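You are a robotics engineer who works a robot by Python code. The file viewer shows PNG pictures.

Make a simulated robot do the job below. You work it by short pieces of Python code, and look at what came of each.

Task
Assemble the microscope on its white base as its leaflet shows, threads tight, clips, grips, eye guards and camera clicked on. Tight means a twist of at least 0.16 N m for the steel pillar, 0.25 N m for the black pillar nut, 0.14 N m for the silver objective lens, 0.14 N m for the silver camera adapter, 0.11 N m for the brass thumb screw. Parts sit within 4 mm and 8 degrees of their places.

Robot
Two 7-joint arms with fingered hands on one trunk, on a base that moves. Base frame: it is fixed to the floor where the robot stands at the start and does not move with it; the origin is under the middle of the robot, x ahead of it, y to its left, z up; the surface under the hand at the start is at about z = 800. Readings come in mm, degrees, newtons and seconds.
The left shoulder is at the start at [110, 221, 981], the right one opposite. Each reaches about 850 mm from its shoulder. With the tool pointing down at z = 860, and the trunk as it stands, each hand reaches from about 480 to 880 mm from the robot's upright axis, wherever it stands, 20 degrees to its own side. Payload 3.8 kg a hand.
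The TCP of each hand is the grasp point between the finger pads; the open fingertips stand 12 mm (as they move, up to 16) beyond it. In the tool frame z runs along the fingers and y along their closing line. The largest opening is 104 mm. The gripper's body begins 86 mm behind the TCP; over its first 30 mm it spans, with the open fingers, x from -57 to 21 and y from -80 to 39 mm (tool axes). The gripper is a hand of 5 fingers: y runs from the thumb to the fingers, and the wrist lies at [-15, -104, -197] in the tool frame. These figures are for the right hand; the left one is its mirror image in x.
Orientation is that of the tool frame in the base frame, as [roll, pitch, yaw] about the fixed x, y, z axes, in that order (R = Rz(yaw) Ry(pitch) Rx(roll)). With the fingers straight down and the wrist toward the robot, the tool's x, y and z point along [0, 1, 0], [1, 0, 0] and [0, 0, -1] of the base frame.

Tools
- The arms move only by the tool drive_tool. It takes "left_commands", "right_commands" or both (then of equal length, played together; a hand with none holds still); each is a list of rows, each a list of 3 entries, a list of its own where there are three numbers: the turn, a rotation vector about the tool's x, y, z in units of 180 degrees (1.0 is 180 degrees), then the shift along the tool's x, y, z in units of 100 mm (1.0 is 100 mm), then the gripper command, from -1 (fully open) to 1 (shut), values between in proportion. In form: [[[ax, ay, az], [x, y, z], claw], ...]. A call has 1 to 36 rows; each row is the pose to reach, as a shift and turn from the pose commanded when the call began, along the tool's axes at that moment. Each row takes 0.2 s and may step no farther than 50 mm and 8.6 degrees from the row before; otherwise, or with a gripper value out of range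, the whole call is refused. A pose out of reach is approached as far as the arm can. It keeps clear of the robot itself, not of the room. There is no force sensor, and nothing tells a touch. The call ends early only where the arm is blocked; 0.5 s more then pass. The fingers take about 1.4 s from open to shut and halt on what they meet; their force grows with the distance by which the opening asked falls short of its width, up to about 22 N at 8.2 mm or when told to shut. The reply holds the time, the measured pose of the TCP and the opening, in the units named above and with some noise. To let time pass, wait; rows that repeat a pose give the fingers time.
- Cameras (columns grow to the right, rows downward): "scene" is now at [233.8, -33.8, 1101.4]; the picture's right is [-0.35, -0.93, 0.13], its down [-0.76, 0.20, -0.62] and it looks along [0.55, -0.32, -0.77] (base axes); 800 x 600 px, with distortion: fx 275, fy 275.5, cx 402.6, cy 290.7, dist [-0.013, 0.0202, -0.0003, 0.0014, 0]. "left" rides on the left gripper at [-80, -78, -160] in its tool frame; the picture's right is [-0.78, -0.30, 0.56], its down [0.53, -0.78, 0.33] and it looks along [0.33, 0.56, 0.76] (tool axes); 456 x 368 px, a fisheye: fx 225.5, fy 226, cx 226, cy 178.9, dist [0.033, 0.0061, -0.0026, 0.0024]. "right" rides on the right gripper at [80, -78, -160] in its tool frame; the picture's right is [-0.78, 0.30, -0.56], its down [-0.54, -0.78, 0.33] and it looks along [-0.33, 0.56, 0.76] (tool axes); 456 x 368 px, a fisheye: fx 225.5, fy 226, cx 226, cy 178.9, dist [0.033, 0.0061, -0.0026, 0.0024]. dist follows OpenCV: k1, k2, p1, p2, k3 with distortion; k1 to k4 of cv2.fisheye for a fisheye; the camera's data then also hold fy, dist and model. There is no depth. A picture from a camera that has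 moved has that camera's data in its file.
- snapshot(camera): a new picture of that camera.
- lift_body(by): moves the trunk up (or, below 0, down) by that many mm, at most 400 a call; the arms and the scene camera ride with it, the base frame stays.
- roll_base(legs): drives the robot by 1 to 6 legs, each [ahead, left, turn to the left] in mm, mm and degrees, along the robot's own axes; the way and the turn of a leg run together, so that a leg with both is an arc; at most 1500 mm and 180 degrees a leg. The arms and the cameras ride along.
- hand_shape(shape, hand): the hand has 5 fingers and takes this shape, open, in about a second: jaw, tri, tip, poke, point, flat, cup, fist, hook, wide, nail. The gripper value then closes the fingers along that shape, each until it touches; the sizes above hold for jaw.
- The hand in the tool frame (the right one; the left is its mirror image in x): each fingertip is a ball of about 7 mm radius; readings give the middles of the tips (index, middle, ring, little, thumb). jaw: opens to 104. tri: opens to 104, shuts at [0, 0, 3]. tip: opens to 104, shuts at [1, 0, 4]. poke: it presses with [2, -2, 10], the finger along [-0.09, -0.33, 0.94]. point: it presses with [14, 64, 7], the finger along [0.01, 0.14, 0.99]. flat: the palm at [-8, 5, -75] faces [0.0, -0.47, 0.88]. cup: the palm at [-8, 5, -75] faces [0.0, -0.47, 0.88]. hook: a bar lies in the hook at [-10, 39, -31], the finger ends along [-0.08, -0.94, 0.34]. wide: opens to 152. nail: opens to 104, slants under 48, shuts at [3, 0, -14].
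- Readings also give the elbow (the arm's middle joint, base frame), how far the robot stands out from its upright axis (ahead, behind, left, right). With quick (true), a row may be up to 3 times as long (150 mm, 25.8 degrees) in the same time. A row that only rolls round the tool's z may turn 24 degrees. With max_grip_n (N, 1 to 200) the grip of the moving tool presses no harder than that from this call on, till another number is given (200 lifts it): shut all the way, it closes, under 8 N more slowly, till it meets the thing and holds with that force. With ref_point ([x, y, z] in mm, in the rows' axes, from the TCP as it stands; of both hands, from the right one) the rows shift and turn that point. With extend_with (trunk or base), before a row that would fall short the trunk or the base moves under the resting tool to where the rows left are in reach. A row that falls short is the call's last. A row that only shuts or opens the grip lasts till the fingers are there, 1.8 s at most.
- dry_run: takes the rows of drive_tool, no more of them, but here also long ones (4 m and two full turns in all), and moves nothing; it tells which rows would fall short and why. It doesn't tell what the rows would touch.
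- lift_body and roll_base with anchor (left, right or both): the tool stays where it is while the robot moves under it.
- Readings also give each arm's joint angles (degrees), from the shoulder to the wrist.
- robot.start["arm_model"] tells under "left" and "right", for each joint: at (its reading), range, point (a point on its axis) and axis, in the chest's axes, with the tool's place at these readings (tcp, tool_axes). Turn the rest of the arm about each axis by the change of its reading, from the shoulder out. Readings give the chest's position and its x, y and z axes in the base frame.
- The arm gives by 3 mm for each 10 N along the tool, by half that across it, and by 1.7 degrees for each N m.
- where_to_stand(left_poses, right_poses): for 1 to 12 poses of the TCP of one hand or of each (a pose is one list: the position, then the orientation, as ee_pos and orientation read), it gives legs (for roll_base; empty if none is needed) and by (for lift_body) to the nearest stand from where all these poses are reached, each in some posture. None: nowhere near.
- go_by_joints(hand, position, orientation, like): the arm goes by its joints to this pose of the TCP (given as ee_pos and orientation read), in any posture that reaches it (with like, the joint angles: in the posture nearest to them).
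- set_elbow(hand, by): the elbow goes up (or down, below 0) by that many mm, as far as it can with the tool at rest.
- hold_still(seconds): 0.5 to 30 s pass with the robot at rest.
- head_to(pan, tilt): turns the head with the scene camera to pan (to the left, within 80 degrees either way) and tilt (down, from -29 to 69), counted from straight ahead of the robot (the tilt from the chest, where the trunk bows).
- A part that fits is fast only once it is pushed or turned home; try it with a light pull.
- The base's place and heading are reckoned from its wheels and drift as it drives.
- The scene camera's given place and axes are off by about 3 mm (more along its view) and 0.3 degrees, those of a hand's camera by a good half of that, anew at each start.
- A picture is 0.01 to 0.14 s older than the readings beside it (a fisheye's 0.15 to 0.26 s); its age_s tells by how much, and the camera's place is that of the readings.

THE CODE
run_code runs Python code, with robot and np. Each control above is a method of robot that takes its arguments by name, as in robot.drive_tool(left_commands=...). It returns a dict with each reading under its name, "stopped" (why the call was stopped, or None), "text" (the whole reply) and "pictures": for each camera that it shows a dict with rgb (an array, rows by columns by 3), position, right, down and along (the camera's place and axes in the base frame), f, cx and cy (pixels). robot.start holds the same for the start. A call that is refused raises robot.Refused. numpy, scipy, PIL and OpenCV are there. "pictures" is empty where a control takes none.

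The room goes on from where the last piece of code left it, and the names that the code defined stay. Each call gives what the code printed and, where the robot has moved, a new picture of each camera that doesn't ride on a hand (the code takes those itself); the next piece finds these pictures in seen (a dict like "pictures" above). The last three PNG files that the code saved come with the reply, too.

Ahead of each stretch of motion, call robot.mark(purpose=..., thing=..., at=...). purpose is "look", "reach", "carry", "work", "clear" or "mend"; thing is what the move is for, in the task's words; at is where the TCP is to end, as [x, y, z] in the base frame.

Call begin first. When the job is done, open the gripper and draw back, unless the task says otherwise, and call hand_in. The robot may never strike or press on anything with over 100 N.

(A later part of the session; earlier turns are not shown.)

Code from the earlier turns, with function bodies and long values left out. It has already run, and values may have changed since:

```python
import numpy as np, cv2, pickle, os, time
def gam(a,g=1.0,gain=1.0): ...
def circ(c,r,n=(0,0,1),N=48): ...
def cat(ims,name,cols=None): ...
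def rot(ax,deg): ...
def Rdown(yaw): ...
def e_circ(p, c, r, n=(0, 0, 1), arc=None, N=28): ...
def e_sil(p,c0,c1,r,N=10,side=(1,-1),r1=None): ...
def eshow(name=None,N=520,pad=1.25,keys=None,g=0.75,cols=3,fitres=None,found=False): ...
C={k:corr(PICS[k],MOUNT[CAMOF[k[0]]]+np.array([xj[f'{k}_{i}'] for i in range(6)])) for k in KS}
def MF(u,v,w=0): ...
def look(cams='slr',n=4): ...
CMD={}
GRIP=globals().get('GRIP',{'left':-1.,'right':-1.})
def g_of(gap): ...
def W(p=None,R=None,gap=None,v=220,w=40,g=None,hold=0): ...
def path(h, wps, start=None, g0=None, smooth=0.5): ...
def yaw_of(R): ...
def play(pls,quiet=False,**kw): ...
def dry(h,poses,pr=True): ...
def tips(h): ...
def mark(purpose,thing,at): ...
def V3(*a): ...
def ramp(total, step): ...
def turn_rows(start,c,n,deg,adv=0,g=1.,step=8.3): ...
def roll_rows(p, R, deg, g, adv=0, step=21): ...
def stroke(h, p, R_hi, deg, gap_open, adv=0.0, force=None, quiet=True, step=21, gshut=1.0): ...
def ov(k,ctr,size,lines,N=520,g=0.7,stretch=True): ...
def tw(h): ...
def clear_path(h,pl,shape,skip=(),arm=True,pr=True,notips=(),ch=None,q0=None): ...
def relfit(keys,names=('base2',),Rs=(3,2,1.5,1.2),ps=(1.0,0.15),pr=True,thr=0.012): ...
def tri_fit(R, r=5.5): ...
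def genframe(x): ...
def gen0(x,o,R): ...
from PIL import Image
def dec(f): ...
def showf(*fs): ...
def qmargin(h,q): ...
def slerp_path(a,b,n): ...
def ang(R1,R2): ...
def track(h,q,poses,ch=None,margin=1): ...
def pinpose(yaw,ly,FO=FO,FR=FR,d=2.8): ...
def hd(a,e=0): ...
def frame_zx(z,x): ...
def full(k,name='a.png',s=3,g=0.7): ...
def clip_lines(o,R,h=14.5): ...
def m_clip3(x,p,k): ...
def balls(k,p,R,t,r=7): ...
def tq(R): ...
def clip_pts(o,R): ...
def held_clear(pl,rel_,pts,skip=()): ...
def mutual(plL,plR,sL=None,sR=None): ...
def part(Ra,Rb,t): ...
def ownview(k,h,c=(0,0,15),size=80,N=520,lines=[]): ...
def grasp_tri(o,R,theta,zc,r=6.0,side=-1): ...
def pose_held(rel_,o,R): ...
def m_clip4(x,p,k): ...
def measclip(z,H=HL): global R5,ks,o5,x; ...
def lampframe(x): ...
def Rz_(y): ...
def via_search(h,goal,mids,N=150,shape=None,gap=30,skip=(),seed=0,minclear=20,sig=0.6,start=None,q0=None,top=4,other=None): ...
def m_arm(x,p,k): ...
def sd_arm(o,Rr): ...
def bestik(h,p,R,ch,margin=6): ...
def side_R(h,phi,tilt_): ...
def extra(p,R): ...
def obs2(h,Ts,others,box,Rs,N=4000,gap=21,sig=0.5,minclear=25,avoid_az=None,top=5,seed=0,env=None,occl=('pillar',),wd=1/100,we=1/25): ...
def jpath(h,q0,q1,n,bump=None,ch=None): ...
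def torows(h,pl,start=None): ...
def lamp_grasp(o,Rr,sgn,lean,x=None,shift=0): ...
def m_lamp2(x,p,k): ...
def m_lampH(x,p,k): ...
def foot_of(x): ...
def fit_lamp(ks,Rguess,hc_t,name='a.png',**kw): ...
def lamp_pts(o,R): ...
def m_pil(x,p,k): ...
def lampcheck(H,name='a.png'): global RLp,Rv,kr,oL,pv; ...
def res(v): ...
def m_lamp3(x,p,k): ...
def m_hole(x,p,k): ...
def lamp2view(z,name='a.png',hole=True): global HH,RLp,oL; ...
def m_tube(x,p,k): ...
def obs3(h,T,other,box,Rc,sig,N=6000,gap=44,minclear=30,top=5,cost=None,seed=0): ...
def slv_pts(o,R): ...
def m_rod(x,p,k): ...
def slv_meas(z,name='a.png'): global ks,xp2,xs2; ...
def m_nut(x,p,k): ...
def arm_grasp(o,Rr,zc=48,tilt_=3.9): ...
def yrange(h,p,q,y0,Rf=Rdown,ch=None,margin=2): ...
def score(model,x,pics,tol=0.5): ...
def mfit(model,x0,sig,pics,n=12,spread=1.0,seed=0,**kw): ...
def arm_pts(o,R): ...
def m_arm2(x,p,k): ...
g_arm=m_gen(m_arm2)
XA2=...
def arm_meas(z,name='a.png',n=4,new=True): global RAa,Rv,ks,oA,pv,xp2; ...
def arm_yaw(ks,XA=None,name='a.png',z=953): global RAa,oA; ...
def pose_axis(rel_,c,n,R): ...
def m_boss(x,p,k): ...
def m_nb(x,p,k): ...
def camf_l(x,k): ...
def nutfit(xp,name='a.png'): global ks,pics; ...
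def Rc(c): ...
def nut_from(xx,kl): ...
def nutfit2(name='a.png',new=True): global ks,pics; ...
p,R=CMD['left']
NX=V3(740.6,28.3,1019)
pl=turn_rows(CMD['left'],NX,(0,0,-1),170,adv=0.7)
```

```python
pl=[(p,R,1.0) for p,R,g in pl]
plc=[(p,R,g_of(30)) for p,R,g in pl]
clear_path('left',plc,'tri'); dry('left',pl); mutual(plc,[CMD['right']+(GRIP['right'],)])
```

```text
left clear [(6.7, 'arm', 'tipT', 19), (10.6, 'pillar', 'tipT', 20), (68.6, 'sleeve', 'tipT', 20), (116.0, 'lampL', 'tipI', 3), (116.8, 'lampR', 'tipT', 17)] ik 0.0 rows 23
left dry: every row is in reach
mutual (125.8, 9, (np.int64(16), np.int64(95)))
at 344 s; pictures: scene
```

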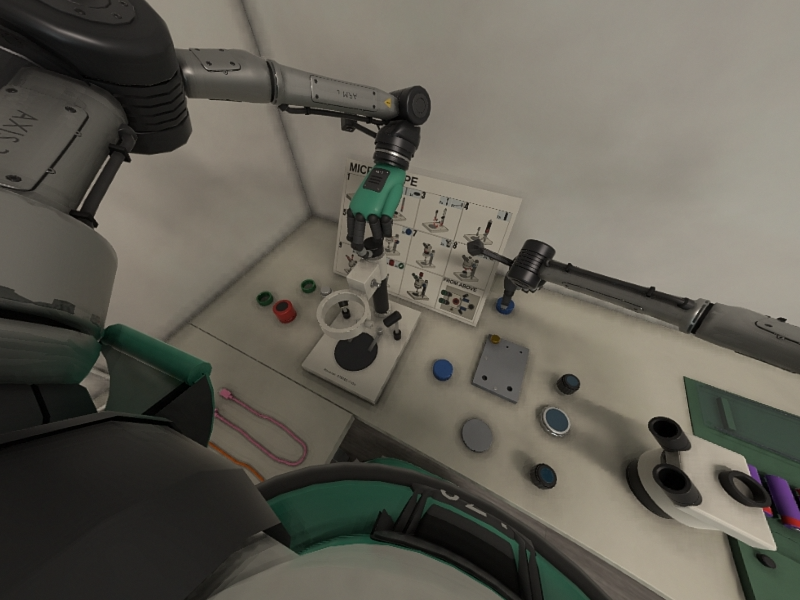

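```python
play({'left':pl}); tw('left')
ks=look('sl'); relfit(ks[:1],names=('base2','sleeve','cam','blue1'))
k1=ks
p,R=CMD['left']
play({'left':[(p+V3(0,0,3.5),R,1.0)]}); tw('left')
ks=look('sl'); relfit(ks[:1],names=('base2','sleeve','cam','blue1'))
L=[circ(V3(740.6,28.6,1018.3),18.8),circ(V3(740.6,28.6,1018.3+17.7),18.3),circ(V3(740.4,28.3,1013.3),22.3)]
cat([ov(k,V3(740.6,28.4,1025),90,L,N=500) for k in k1+ks],'a.png',4)
```

```text
l t 348.4 p [ 737.85   25.06 1030.89] z [0.055, -0.021, -0.998] yaw -40.1 err [-1.13  0.06  0.61] [-0.01  0.1   0.01] gap 30.9 q [119, 74, -123, 134, -130, 64, -106] elb [693, 430, 1282]
   lag deg [ 0.02 -0.13 -0.1 ] pos [-0.74  0.36  0.8 ] gap 30.9 tips [ -8.2  19.9   3.8   8.4  22.3   3.6  -0.5 -24.3   2.4]
s125 [-0.18  0.46  0.47  0.07 -0.01  0.03] n 173 / 210 med 0.11
l t 349.0 p [ 738.65   25.57 1031.09] z [0.055, -0.019, -0.998] yaw -40.1 err [-0.33  0.56 -2.69] [0.13 0.12 0.02] gap 30.5 q [119, 74, -123, 134, -130, 64, -107] elb [693, 430, 1282]
   lag deg [ 0.01 -0.05  0.01] pos [-0.37  0.72 -2.03] gap 30.5 tips [ -8.2  19.9   3.8   8.4  22.3   3.6   0.  -23.8   2.6]
s126 [-0.41  0.64 -0.31  0.07  0.02  0.03] n 168 / 210 med 0.13
at 349 s; pictures: scene, a.png
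```

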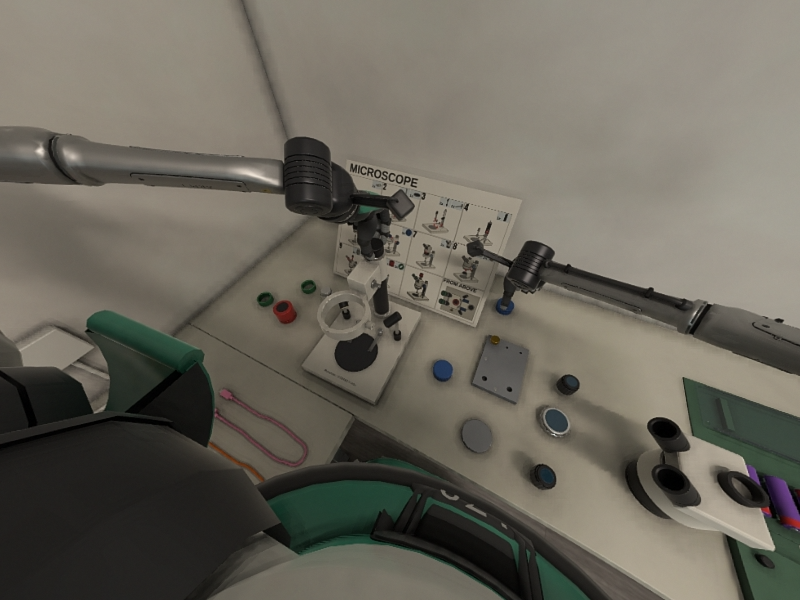

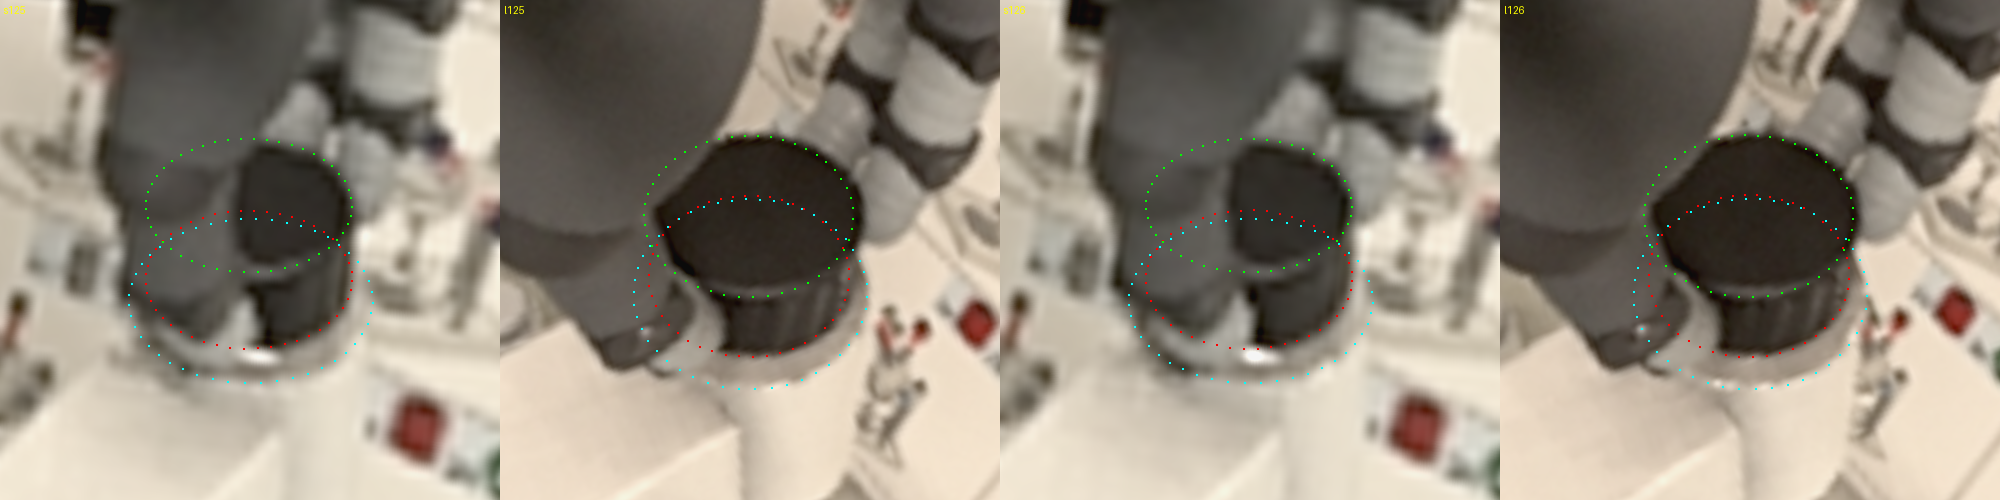

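```python
g_,off,dz=tri_fit(Rdown(0),18.8); print(g_,off,dz)
zN=1018.3
def nutp(yaw,zN):
    R=Rdown(yaw); g_,off,dz=tri_fit(R,18.8); return V3(740.6,28.3,zN+9.5)+off,R
showf(Rdown)
pl=[nutp(y,zN)+(g_of(48),) for y in range(-50,231,20)]
clear_path('left',pl,'tri'); dry('left',pl); mutual(pl,[CMD['right']+(GRIP['right'],)])
pl=[nutp(y,1013)+(g_of(31),) for y in range(-50,231,20)]
clear_path('left',pl,'tri')
print(robot.start['arm_model']['left'].keys() if isinstance(robot.start['arm_model']['left'],dict) else robot.start['arm_model']['left'])
print([j['range'] for j in robot.start['arm_model']['left']['joints']])
```

```text
35.08888634746353 [-0.26 -0.    3.73] [-0.47 -0.27  0.73]
Rdown (yaw) :: return (rot([]+(0, 0, 1),yaw)@np.array([[]+(0, 1, 0),[]+(1, 0, 0),[]+(0, 0, -1.0)])) 

left clear [(10.4, 'arm', 'tipM', 9), (20.4, 'pillar', 'tipM', 6), (70.8, 'sleeve', 'tipM', 9), (112.7, 'lampL', 'tipM', 6), (113.3, 'lampR', 'tipM', 11)] ik 0.1 rows 15
left dry: every row is in reach
mutual (113.9, 14, (np.int64(26), np.int64(95)))
left clear [(2.5, 'arm', 'tipM', 6), (11.1, 'pillar', 'tipM', 5), (64.5, 'sleeve', 'tipM', 0), (111.7, 'lampL', 'tipM', 5), (112.2, 'lampR', 'tipM', 11)] ik 0.1 rows 15
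dict_keys(['at', 'range', 'point', 'axis', 'slides', 'tcp', 'tool_axes'])
Traceback (most recent call last):
  File "code224", line 11, in <module>
    print([j['range'] for j in robot.start['arm_model']['left']['joints']])
                               ~~~~~~~~~~~~~~~~~~~~~~~~~~~~~~~~^^^^^^^^^^
KeyError: 'joints'
at 349 s; pictures: scene
```

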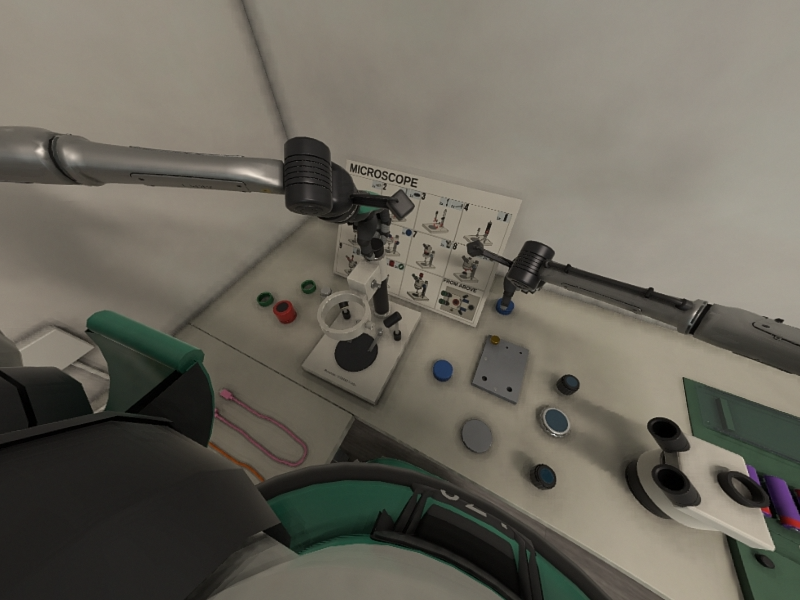

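```python
def nutp(yaw,zN):
    R=Rdown(yaw); return V3(740.7,28.2,zN+11+3.7),R
p,R=CMD['left']
p1,R1=nutp(-40,1018.3)
play({'left':[(p+V3(0,0,-2),R,g_of(46)),(p1,R1,g_of(46))]},quiet=True)
p2,R2=nutp(230,1018.3)
stroke('left',p2,R2,280,46,adv=1.15,force=7,quiet=False); tw('left')
def m_nz(x,p,k):
    n=V3(0,0,1); c=V3(x['x'],x['y'],x['z']); B=V3(x['x'],x['y'],1013.3)
    if k[0]=='l':
        return [e_circ(p,c+n*17.7,18.0,n,arc=(100,200),N=24), e_circ(p,c,18.6,n,arc=(-5,60),N=20), e_circ(p,B,22.3,n,arc=(-20,70),N=24)]
    return [e_circ(p,c+n*17.7,18.0,n,arc=(90,170),N=16), e_circ(p,c,18.6,n,arc=(5,75),N=16), e_sil(p,c+n*2,c+n*14,18.7,N=5,side=(1,))]
ks=look('sl'); relfit(ks[:1],names=('base2','sleeve','cam','blue1'))
xz=mfit(m_nz,dict(x=740.6,y=28.6,z=1017.1,cx=0,cy=0,cz=0),dict(x=0.3,y=0.5,z=1.5,cx=1.5,cy=1.5,cz=1),{k:C[k] for k in ks},n=6,spread=0.6,Rs=(2,1.5,1.2),camf=camf_l); eshow('a.png',N=600)
```

```text
l t 357.5 p [ 740.04   27.87 1031.79] z [0.005, -0.003, -1.0] yaw -50.0 err [-0.66 -0.33 -0.06] [-0.17 -0.27  0.  ] gap 32.3 q [119, 77, -122, 131, -121, 57, -123] elb [684, 443, 1279]
   lag deg [ 0.   -0.06  0.04] pos [-0.63 -0.29 -0.4 ] gap 32.3 tips [ -8.8  20.9   4.5   9.4  21.6   4.3   0.  -25.1   3. ]
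s127 [-0.63  0.51 -0.05  0.05  0.03  0.01] n 166 / 210 med 0.14
x=740.70±0.25 y=28.26±0.19 z=1016.55±0.26 cx=0.29±0.48 cy=0.55±0.25 cz=-2.14±0.66
   {'s127': (21, 21, 0.13), 'l127': (34, 34, 0.15)}
score (31, 55)
at 357 s; pictures: scene, a.png
```

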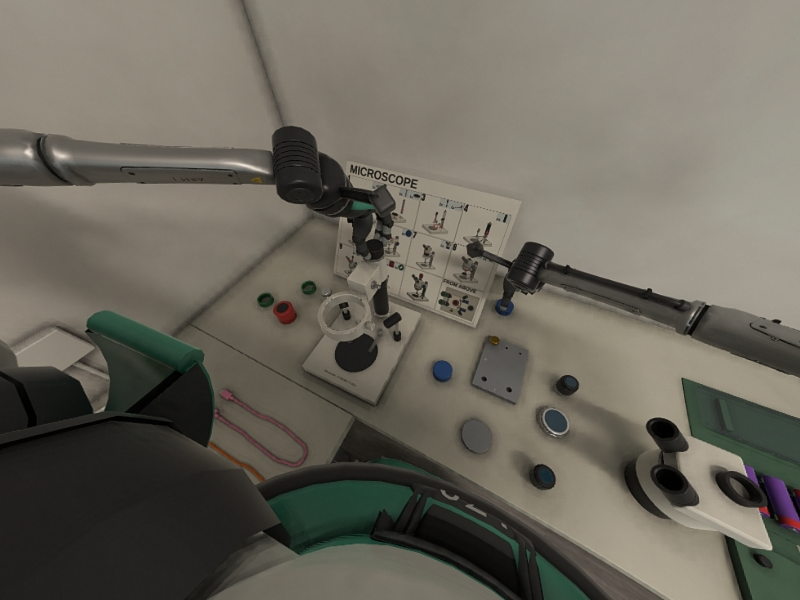

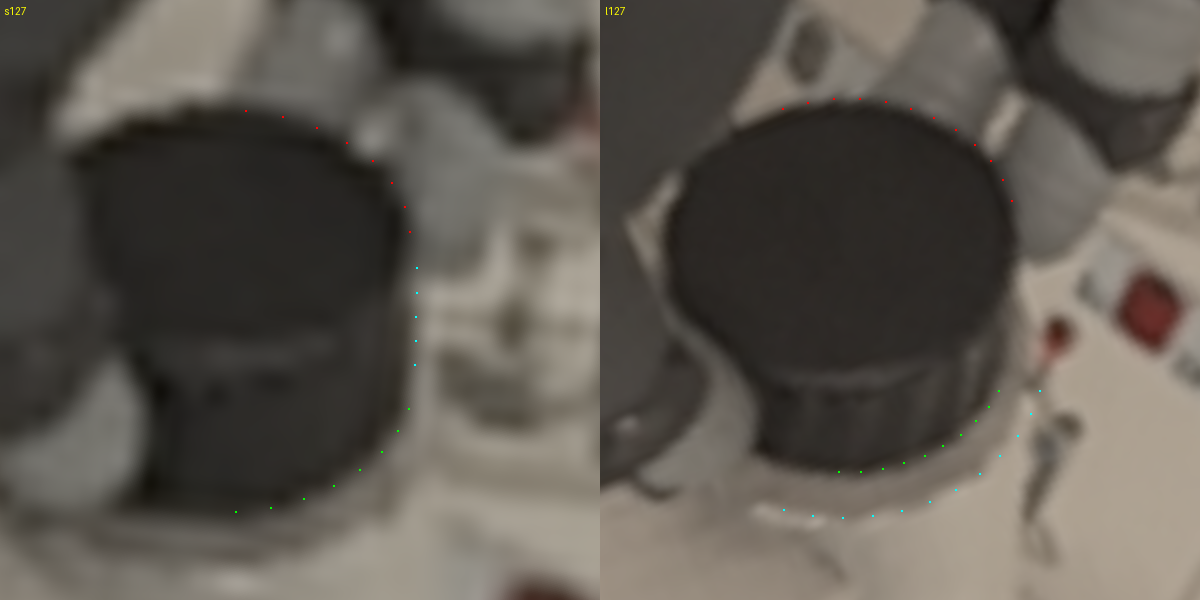

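```python
def nz(z0):
    global ks
    ks=look('sl'); relfit(ks[:1],names=('base2','sleeve','cam','blue1'),pr=False)
    xz=mfit(m_nz,dict(x=740.7,y=28.3,z=z0,cx=0,cy=0,cz=0),dict(x=0.3,y=0.4,z=1.5,cx=1.5,cy=1.5,cz=1),{k:C[k] for k in ks},n=6,spread=0.6,Rs=(2,1.5,1.2),camf=camf_l); eshow('a.png',N=600); return xz
p2,R2=nutp(230,1016.9)
stroke('left',p2,R2,280,46,adv=1.15,quiet=False); tw('left'); xz=nz(1015.5)
```

```text
l t 366.2 p [ 740.94   27.88 1030.79] z [0.002, 0.004, -1.0] yaw -50.2 err [ 0.24 -0.32  0.34] [ 0.21 -0.09 -0.19] gap 29.7 q [120, 77, -123, 130, -120, 57, -124] elb [689, 443, 1280]
   lag deg [-0.19 -0.19 -0.12] pos [0.96 0.33 0.54] gap 29.7 tips [ -8.8  20.9   4.5   8.8  20.5   3.8   0.  -25.1   3. ]
x=740.70±0.25 y=28.09±0.19 z=1015.61±0.26 cx=0.39±0.48 cy=-0.20±0.25 cz=-2.75±0.68
   {'s128': (21, 21, 0.16), 'l128': (34, 34, 0.2)}
score (26, 55)
at 366 s; pictures: scene, a.png
```

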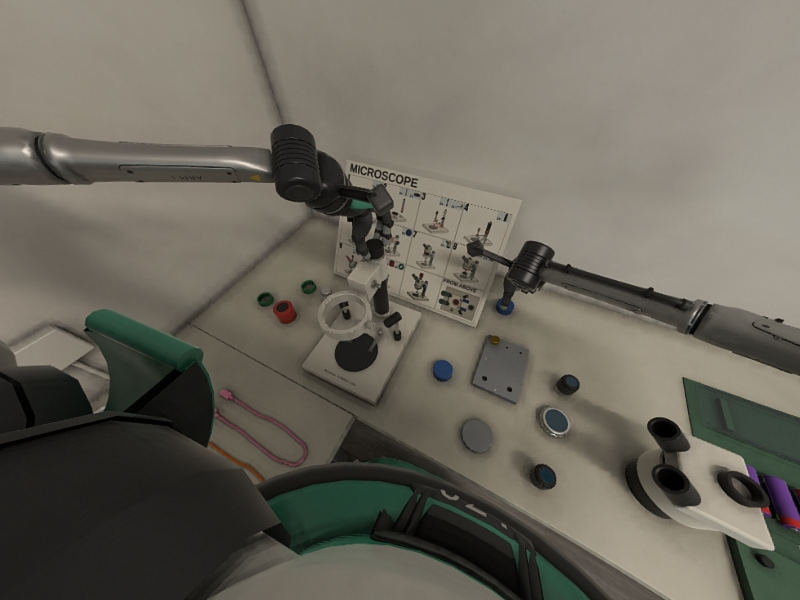

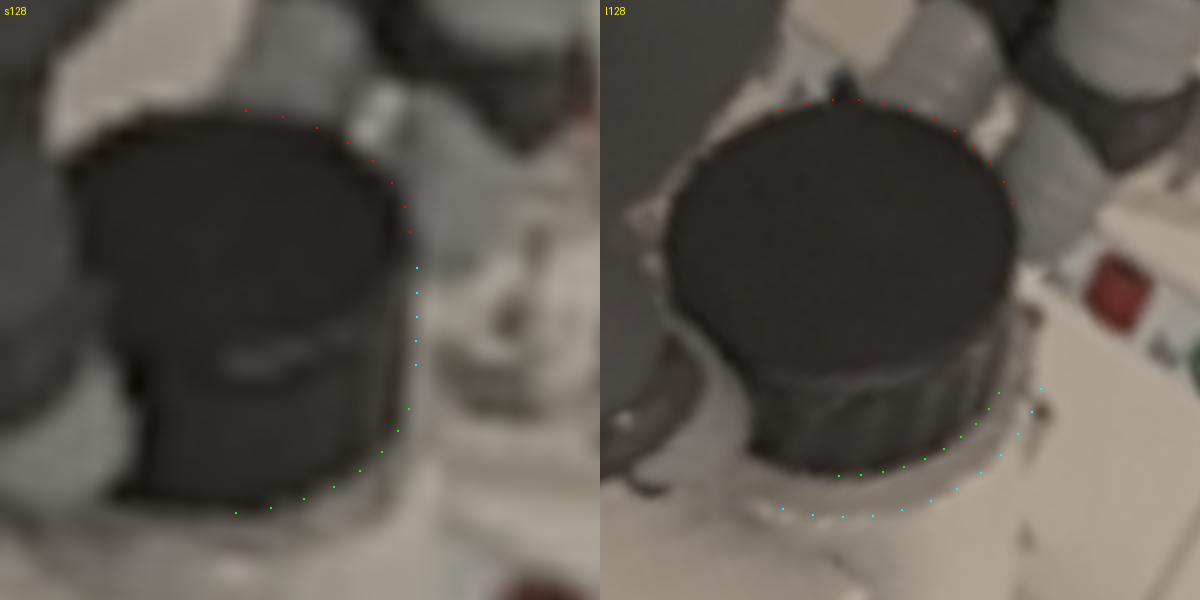

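```python
def rawcat(keys,name,sc=2):
    ims=[Image.fromarray(gam(C[k]['rgb'].astype(np.float32),0.75)).resize((int(C[k]['rgb'].shape[1]*sc),int(C[k]['rgb'].shape[0]*sc)),Image.BICUBIC) for k in keys]
    cat(ims,name,len(ims))
rawcat(['l127','l128'],'a.png',2)
for k in ['l127','l128']: print(C[k]['position'],C[k]['along'],C[k]['right'])
cat([ov(k,V3(740,20,950),420,[],N=800) for k in ['s127','s128']],'b.png',2)
```

```text
[ 627.1    36.62 1190.63] [ 0.62 -0.21 -0.76] [-0.78 -0.27 -0.56]
[ 629.1    36.74 1190.24] [ 0.61 -0.21 -0.76] [-0.79 -0.27 -0.56]
at 366 s; pictures: a.png, b.png
```

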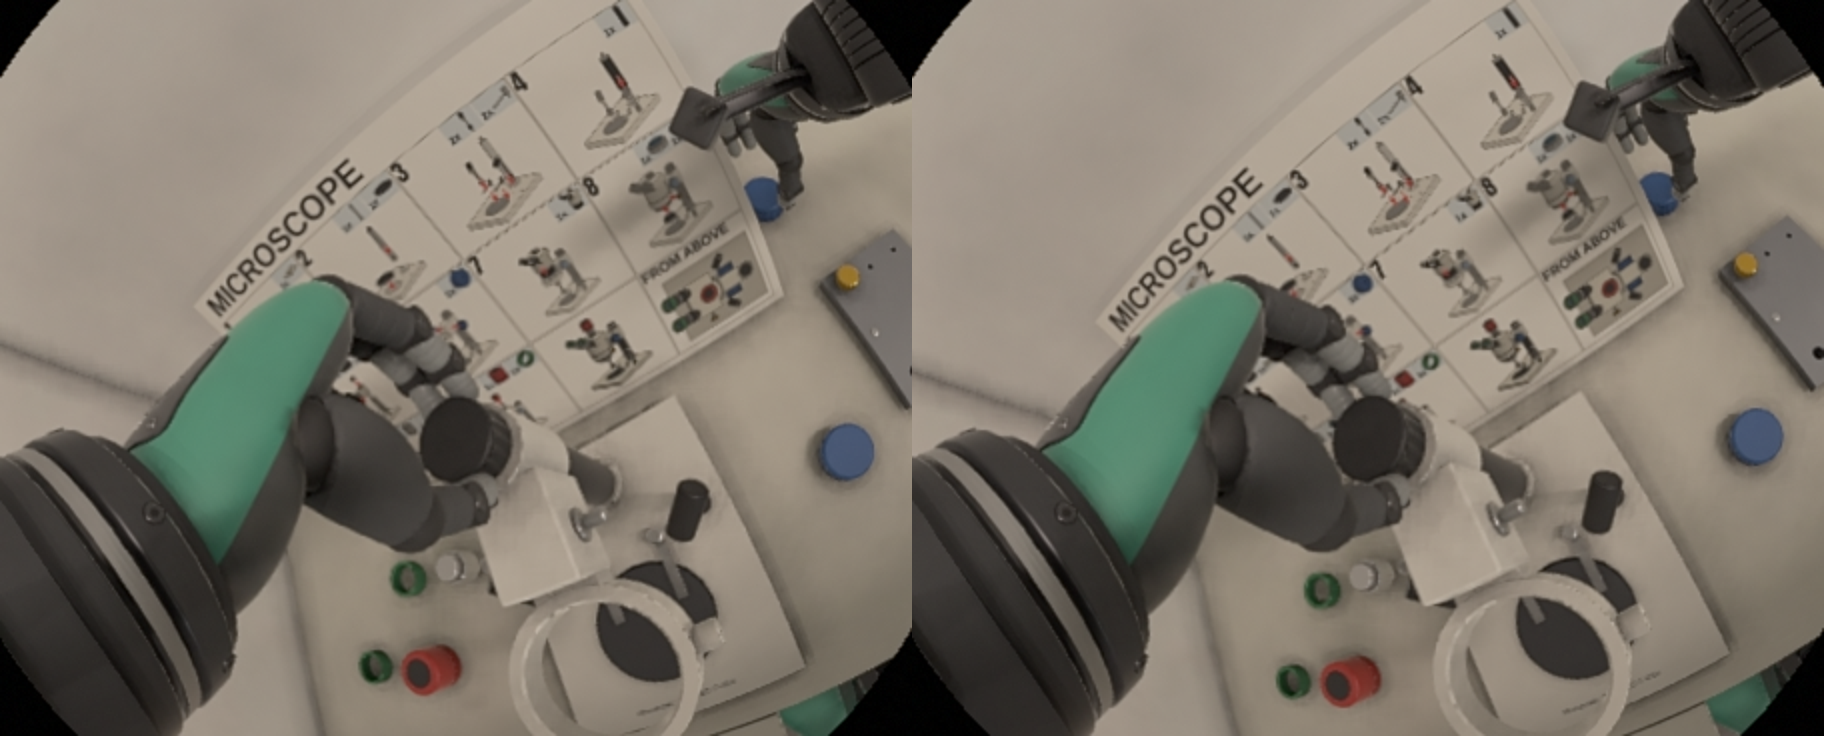

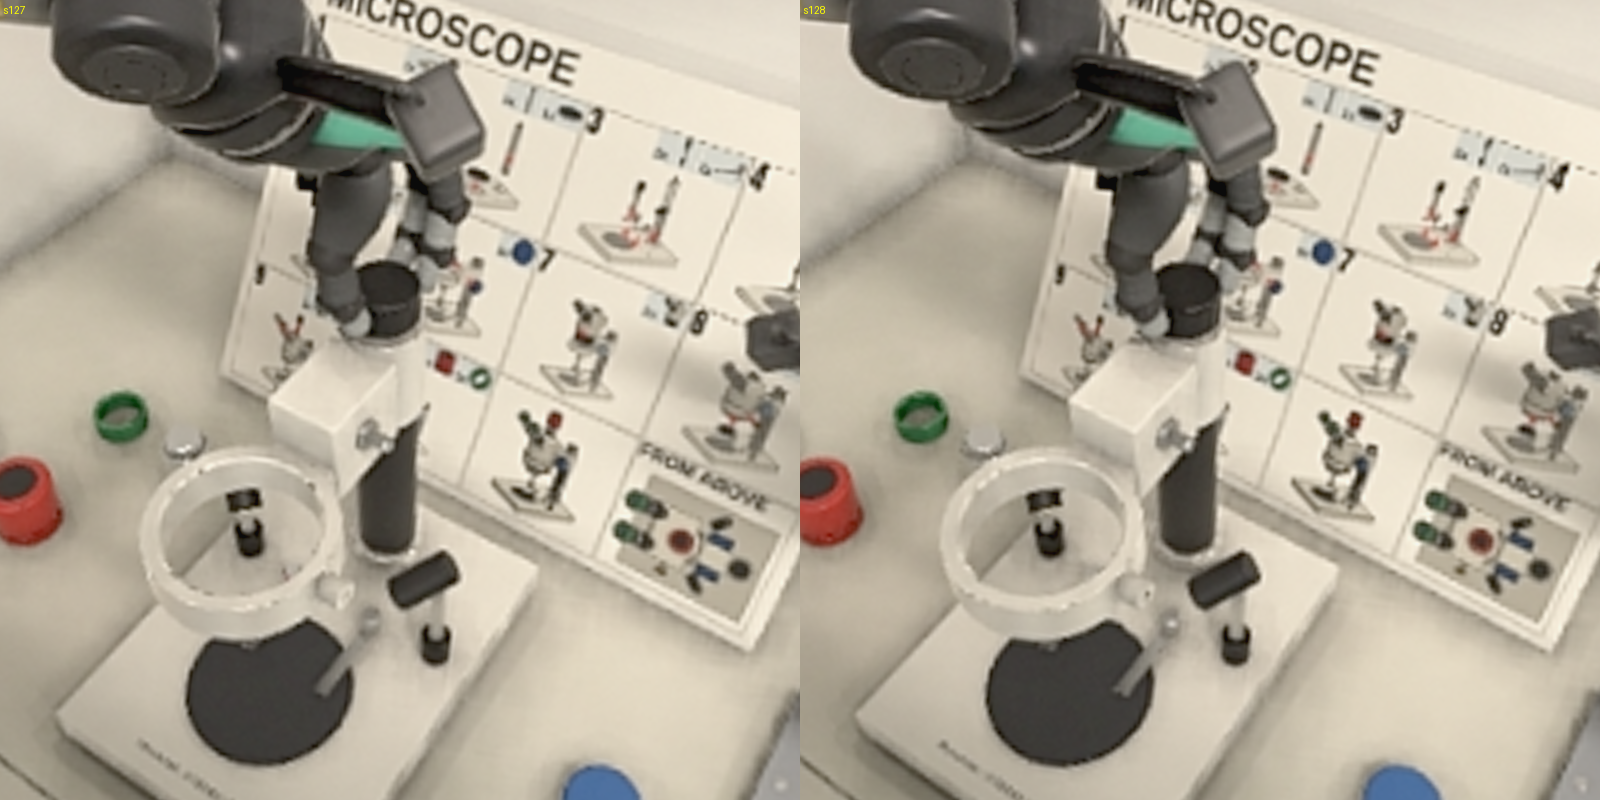

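```python
p2,R2=nutp(230,1015.7)
stroke('left',p2,R2,280,46,adv=1.15,quiet=False); tw('left'); xz=nz(1014.5)
```

```text
l t 374.4 p [ 740.24   27.47 1028.99] z [0.009, 0.003, -1.0] yaw -50.4 err [-0.46 -0.73 -0.26] [ 0.17 -0.51 -0.4 ] gap 29.2 q [118, 77, -121, 131, -121, 57, -124] elb [684, 442, 1277]
   lag deg [-0.4  -0.35 -0.44] pos [ 0.09 -0.76 -0.13] gap 29.2 tips [ -8.6  19.6   4.2   8.8  20.5   3.8   0.  -25.1   3. ]
x=740.92±0.25 y=27.97±0.18 z=1014.54±0.26 cx=0.19±0.48 cy=0.80±0.25 cz=-1.88±0.66
   {'s129': (21, 21, 0.17), 'l129': (33, 34, 0.2)}
score (34, 55)
at 374 s; pictures: scene, a.png
```

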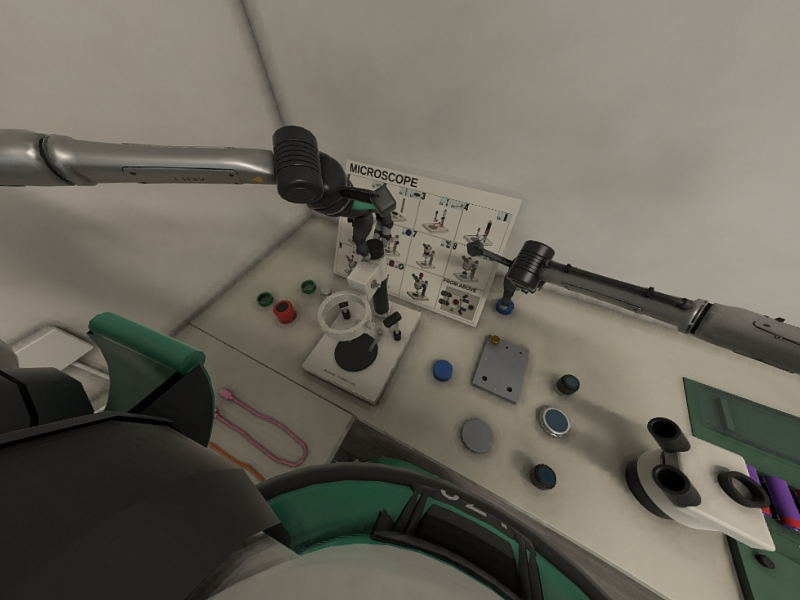

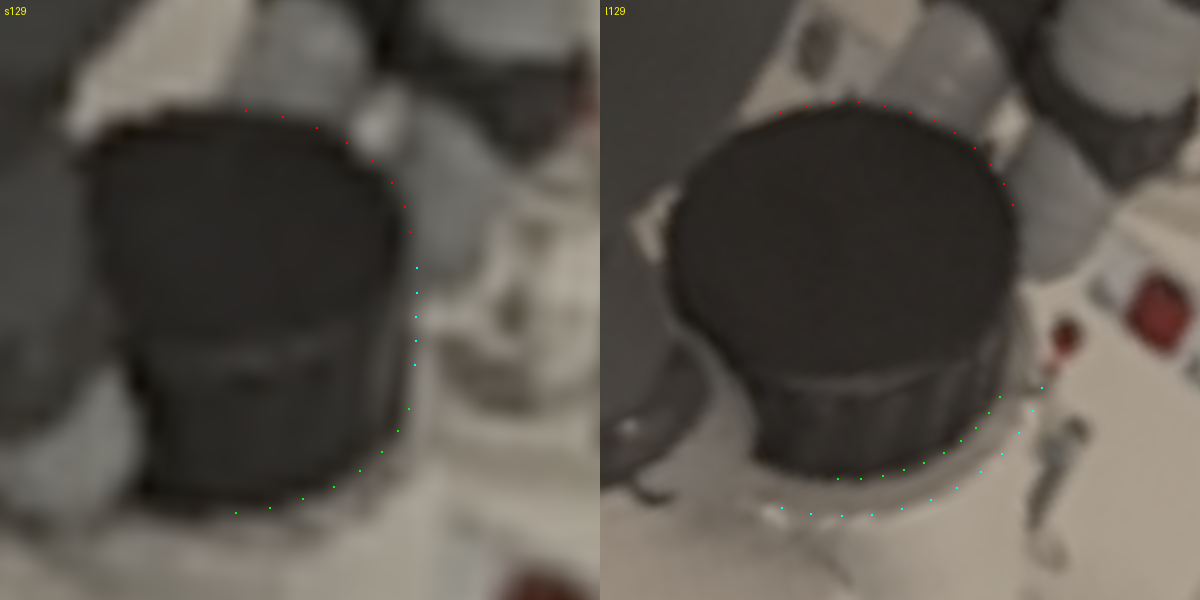

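```python
def seated(h):
    t=tips(h); return abs(t[4][0])>2.0 or abs(t[0][0]+t[1][0])/2>2.0
def turn_parts(h,parts,pitch=1.5):
    for d in parts:
        p,R=CMD[h]
        play({h:roll_rows(p,R,d,1.0,d/360*pitch)},quiet=True); print('yaw %.0f'%yaw_of(CMD[h][1]),end=''); tw(h)
        if seated(h): return True
    return False
p2,R2=nutp(230,1014.6)
stroke('left',p2,R2,160,46,adv=0.66,quiet=False); tw('left')
if not seated('left'): s_=turn_parts('left',[60,60])
xz=nz(1013.5)
```

```text
l t 382.0 p [ 740.13   28.77 1027.49] z [0.001, -0.002, -1.0] yaw 69.8 err [-0.57  0.57 -1.15] [-0.13 -0.06 -0.19] gap 32.7 q [115, 36, -122, 99, -82, 106, -12] elb [710, 249, 1332]
   lag deg [-0.19 -0.13 -0.07] pos [ 0.22  0.3  -0.48] gap 32.7 tips [ -7.8  22.6   4.8   8.8  20.5   3.8   0.  -25.1   3. ]
yaw 10   lag deg [-0.29 -0.24 -0.24] pos [ 0.31  0.17 -0.33] gap 32.7 tips [ -7.8  22.6   4.8   8.8  20.5   3.8   0.8 -24.6   2.9]
yaw -50   lag deg [-0.19 -0.26 -0.23] pos [ 0.6  -0.19 -0.02] gap 32.6 tips [ -7.8  22.6   4.8   8.8  20.5   3.8  -0.1 -24.9   3.2]
x=740.91±0.25 y=28.20±0.20 z=1013.61±0.27 cx=0.57±0.48 cy=0.13±0.26 cz=-1.56±0.68
   {'s130': (21, 21, 0.23), 'l130': (32, 34, 0.17)}
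score (38, 55)
at 384 s; pictures: scene, a.png
```

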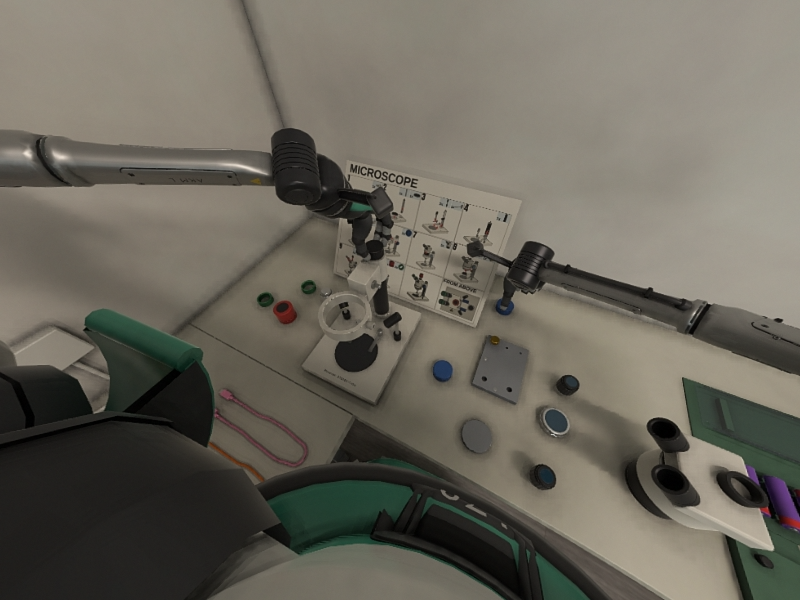

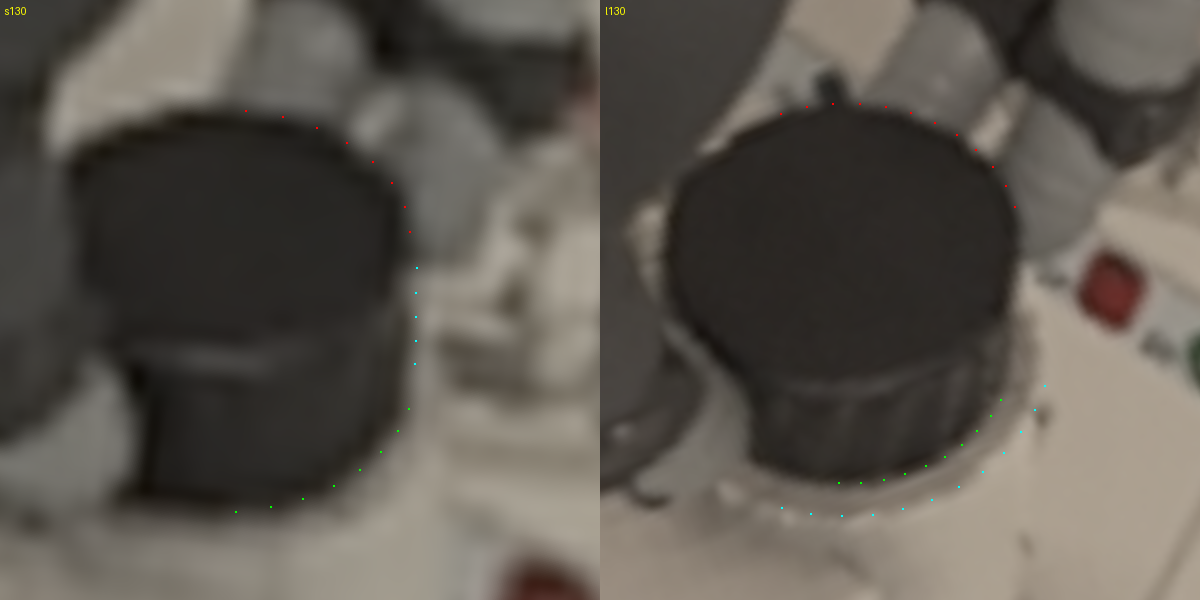

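```python
p2,R2=nutp(230,1013.6)
stroke('left',p2,R2,45,46,adv=0.2,force=10,quiet=False); tw('left')
if not seated('left'): s_=turn_parts('left',[40]*5+[35])
ks=look('sl'); relfit(ks[:1],names=('base2','sleeve','cam','blue1')); arm_yaw(ks[:1])
```

```text
l t 391.0 p [ 739.24   27.47 1027.49] z [-0.007, -0.004, -1.0] yaw -175.3 err [-1.46 -0.73 -0.61] [-0.23  0.38 -0.3 ] gap 32.6 q [104, 52, -112, 84, -45, 89, 73] elb [725, 320, 1285]
   lag deg [-0.3  -0.47 -0.32] pos [-1.64 -0.07 -1.14] gap 32.6 tips [ -7.8  22.6   4.8   9.6  21.3   3.5  -0.7 -24.4   2. ]
yaw 145   lag deg [ 0.   -0.02  0.03] pos [-1.69  0.28 -0.5 ] gap 32.1 tips [ -9.3  20.8   2.6   8.6  21.1   4.3  -0.7 -24.4   2. ]
yaw 105   lag deg [ 0.11 -0.03  0.12] pos [-1.31  0.87 -0.82] gap 30.6 tips [ -8.2  22.1   4.6   9.8  21.7   4.   -1.2 -24.6   2.5]
yaw 65   lag deg [ 0.   -0.03  0.01] pos [-0.88  0.32 -0.62] gap 30.9 tips [ -8.1  21.1   2.3   9.8  21.7   4.    0.1 -24.4   2.9]
yaw 25   lag deg [-0.19 -0.25 -0.13] pos [-0.36  0.94 -0.73] gap 30.6 tips [ -8.7  21.    3.7   8.8  22.4   4.1  -0.5 -24.1   2.4]
yaw -15   lag deg [-0.1  -0.23 -0.22] pos [-0.15  0.77 -0.41] gap 30.7 tips [ -8.7  21.    3.7   8.6  21.1   4.7  -1.4 -24.6   1.8]
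yaw -50   lag deg [-0.09 -0.27 -0.22] pos [ 0.43  0.03 -0.49] gap 31.6 tips [ -8.7  21.    3.7   9.1  20.7   4.1  -2.  -25.2   3.1]
s131 [-0.51  0.63 -0.01  0.07  0.01  0.03] n 174 / 210 med 0.15
dx=0.28±0.33 dy=0.05±0.26 dz=-1.41±0.51 a=-0.03±0.23 b=-1.09±0.26 c=-1.47±0.18
   {'s131': (103, 107, 0.21)}
score (81, 107)
[740.68  28.35 951.59] {'tx': np.float64(-1.0903120419026162), 'ty': np.float64(0.040803432471988164)} yaw 131.92000498365564 ring centre - stage centre [3.13 2.01]
at 396 s; pictures: scene, a.png
```

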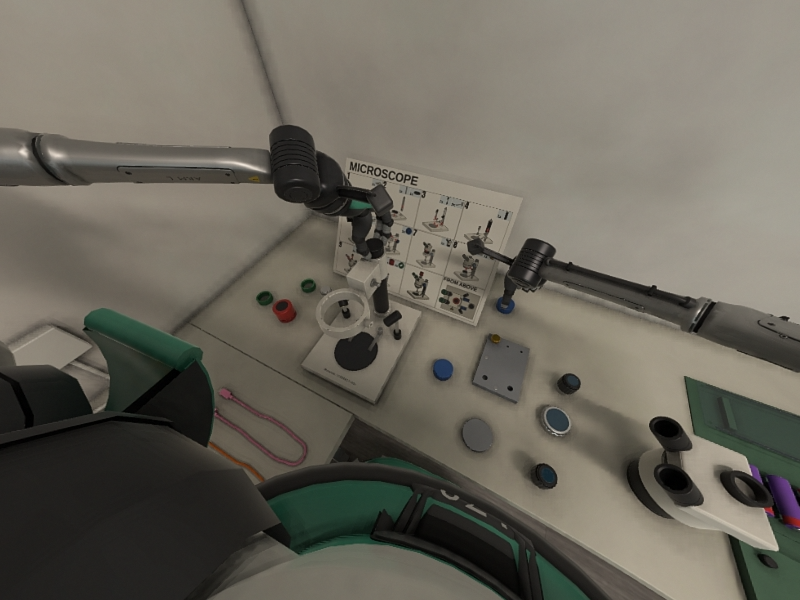

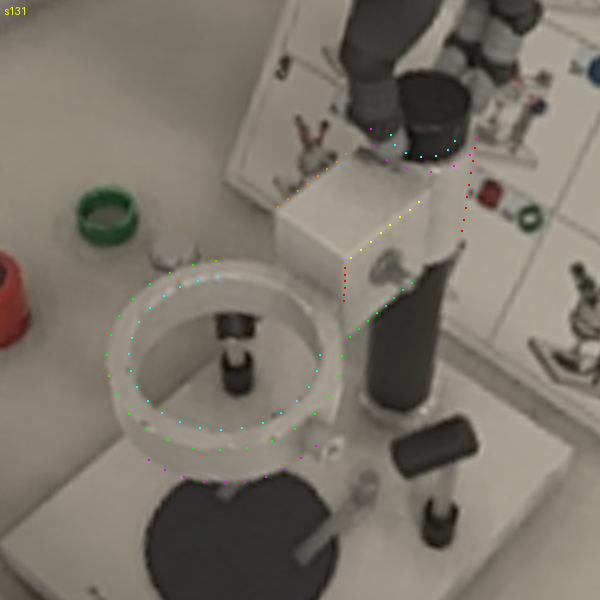

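```python
def ayaw(kk,pr=False):
    x=gen0(XA2,V3(740.4,28.3,952.5),Rz_(133.0))
    x=mfit(g_arm,x,dict(dx=0.3,dy=0.3,dz=1.0,c=1.5),{k:C[k] for k in kk},n=4,spread=0.7,Rs=(3,2,1.2))
    o,R=genframe(x); y=np.degrees(np.arctan2(R[1,0],R[0,0]))
    print(kk,o,'yaw %.2f'%y,'ring-stage',(o+R@V3(120,0,0))[:2]-MF(0,0)[:2]); return y
for k in ['s121','s127','s129','s130','s131']: ayaw([k])
xz=nz(1012.8)
cat([ov(k,V3(690,80,980),220,[],N=640) for k in ['s129','s130','s131']],'b.png',3)
```

```text
dx=-0.14±0.25 dy=0.93±0.15 dz=-0.95±0.41 c=0.40±0.13
   {'s121': (104, 107, 0.27)}
score (77, 107)
['s121'] [740.26  29.23 951.55] yaw 133.40 ring-stage [0.44 0.8 ]
dx=-0.02±0.25 dy=0.85±0.15 dz=-1.62±0.39 c=0.74±0.13
   {'s127': (102, 107, 0.23)}
score (74, 107)
['s127'] [740.38  29.15 950.88] yaw 133.74 ring-stage [0.04 0.22]
dx=-0.05±0.25 dy=0.55±0.16 dz=-1.51±0.43 c=0.96±0.14
   {'s129': (101, 107, 0.27)}
score (70, 107)
['s129'] [740.35  28.85 950.99] yaw 133.96 ring-stage [-0.32 -0.39]
dx=0.11±0.25 dy=0.58±0.15 dz=-2.37±0.41 c=0.91±0.14
   {'s130': (100, 107, 0.23)}
score (76, 107)
['s130'] [740.51  28.88 950.13] yaw 133.91 ring-stage [-0.1 -0.3]
dx=-0.35±0.25 dy=0.14±0.15 dz=-1.88±0.40 c=-1.05±0.14
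   {'s131': (104, 107, 0.25)}
score (80, 107)
['s131'] [740.05  28.44 950.62] yaw 131.95 ring-stage [2.45 2.06]
x=740.37±0.26 y=28.04±0.19 z=1012.89±0.27 cx=0.96±0.48 cy=-0.01±0.26 cz=-1.63±0.69
   {'s132': (21, 21, 0.23), 'l132': (34, 34, 0.22)}
score (45, 55)
at 396 s; pictures: a.png, b.png
```

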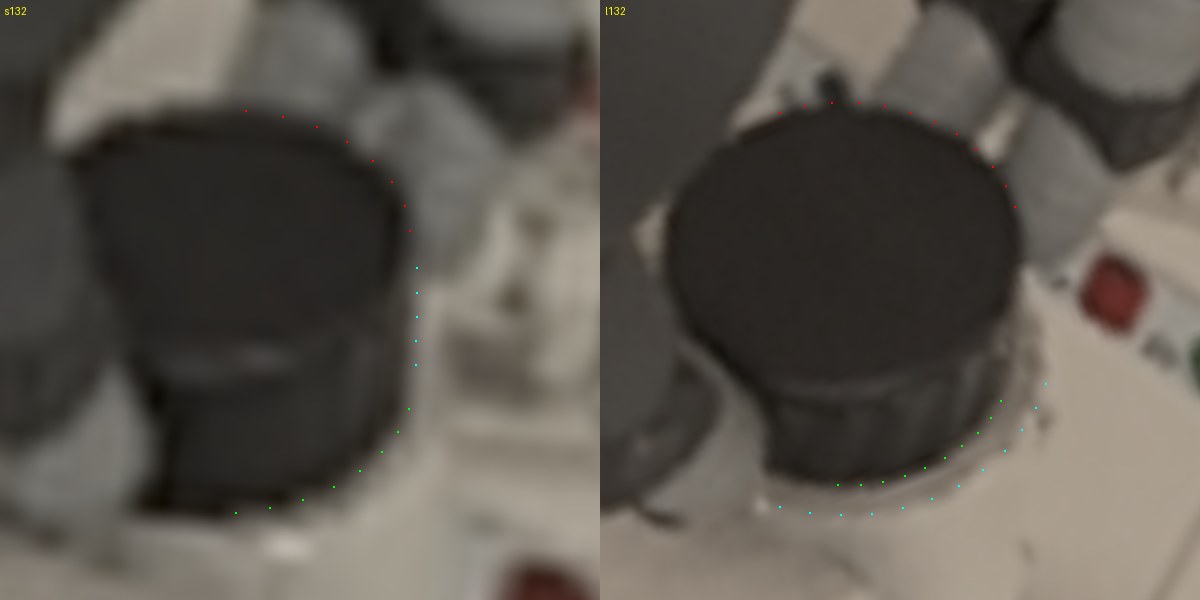

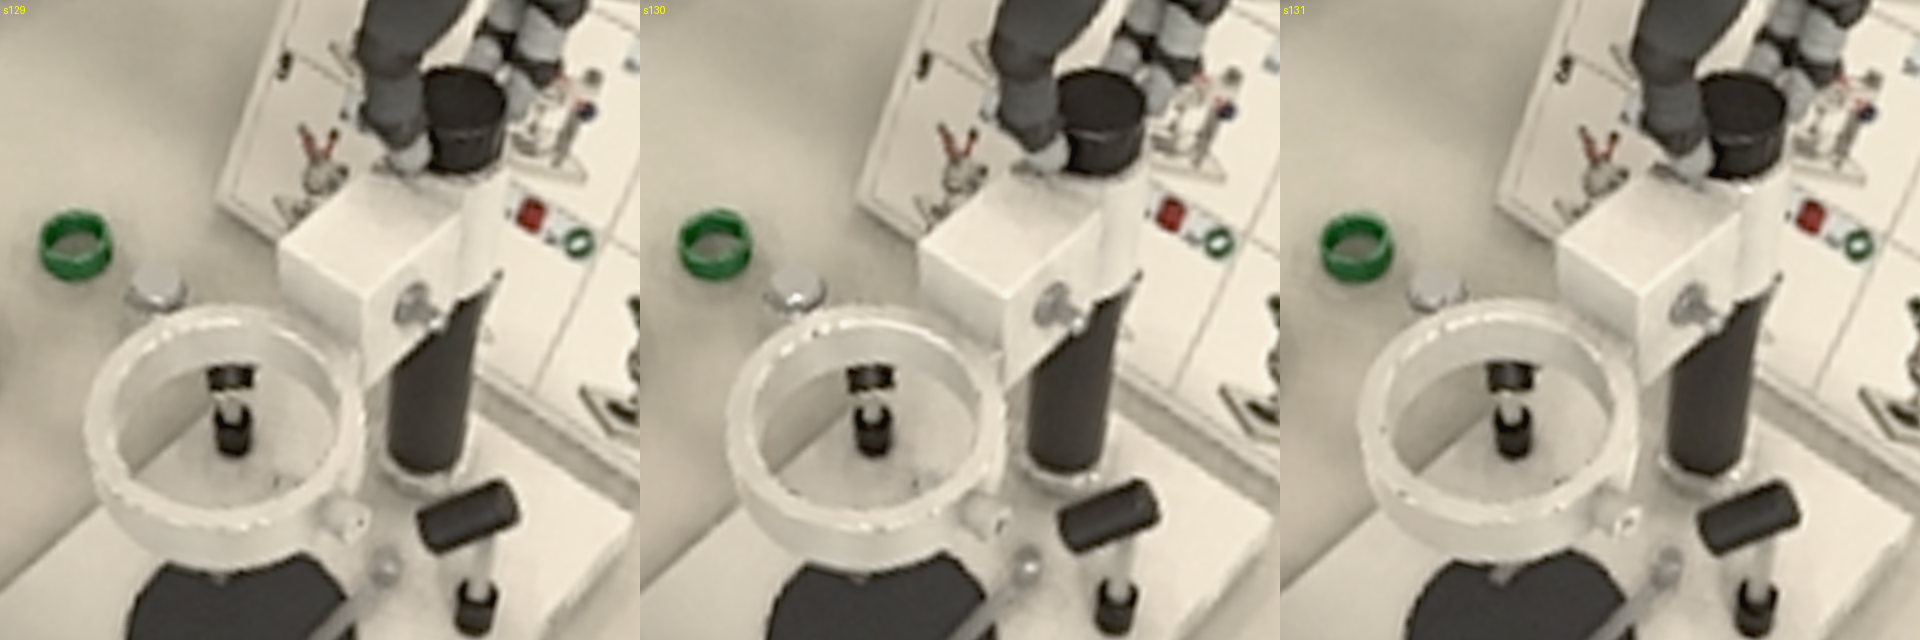

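```python
AOx=V3(740.4,28.3,952)
def ringgrip(yaw,tl=10):
    RC=AOx+120*hd(yaw); ho=yaw+56.6
    R=rot(hd(ho+90),tl)@Rdown(ho+180)
    return RC+42.7*hd(ho)+V3(0,0,24.3-6),R
print(hd(0),hd(90))
pr_,Rr_=ringgrip(131.95); print(pr_,Rr_)
plR=path('right',[W(V3(575,-225,960),gap=40),W(V3(590,20,1030),Rr_),W(pr_-Rr_[:,2]*30,Rr_,gap=32),W(pr_,Rr_,v=60)])
p2,R2=nutp(190,1012.9)
p0,R0=CMD['left']
plL=[(p0,R0,g_of(46))]+[(p0+(p2-p0)*f,rot(V3(0,0,1),240*f)@R0,g_of(46)) for f in ramp(240,21)]
print(len(plL),len(plR))
clear_path('right',plR,'tri'); dry('right',plR); mutual(plL,plR)
for y in (230,190,150,110,70,30): 
    print(y,end=' '); mutual([nutp(y,1012.9)+(g_of(32),)],[plR[-1]])
```

```text
[1. 0. 0.] [0. 1. 0.]
[617.96 111.2  970.3 ] [[-0.15  0.97  0.17]
 [ 0.99  0.15  0.03]
 [ 0.    0.17 -0.98]]
15 19
right clear [(9.0, 'arm', 'tipT', 18), (25.6, 'leaflet', 'palm', 0), (36.0, 'blue2', 'tipM', 0), (50.6, 'desk', 'tipM', 0), (63.5, 'wall', 'middle', 0)] ik 0.0 rows 19
right dry: every row is in reach
mutual (36.9, 12, (np.int64(26), np.int64(26)))
230 mutual (77.2, 0, (np.int64(4), np.int64(46)))
190 mutual (56.1, 0, (np.int64(114), np.int64(88)))
150 mutual (-22.2, 0, (np.int64(114), np.int64(90)))
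110 mutual (54.8, 0, (np.int64(49), np.int64(80)))
70 mutual (56.2, 0, (np.int64(50), np.int64(80)))
30 mutual (69.5, 0, (np.int64(54), np.int64(80)))
at 396 s; pictures: scene
```

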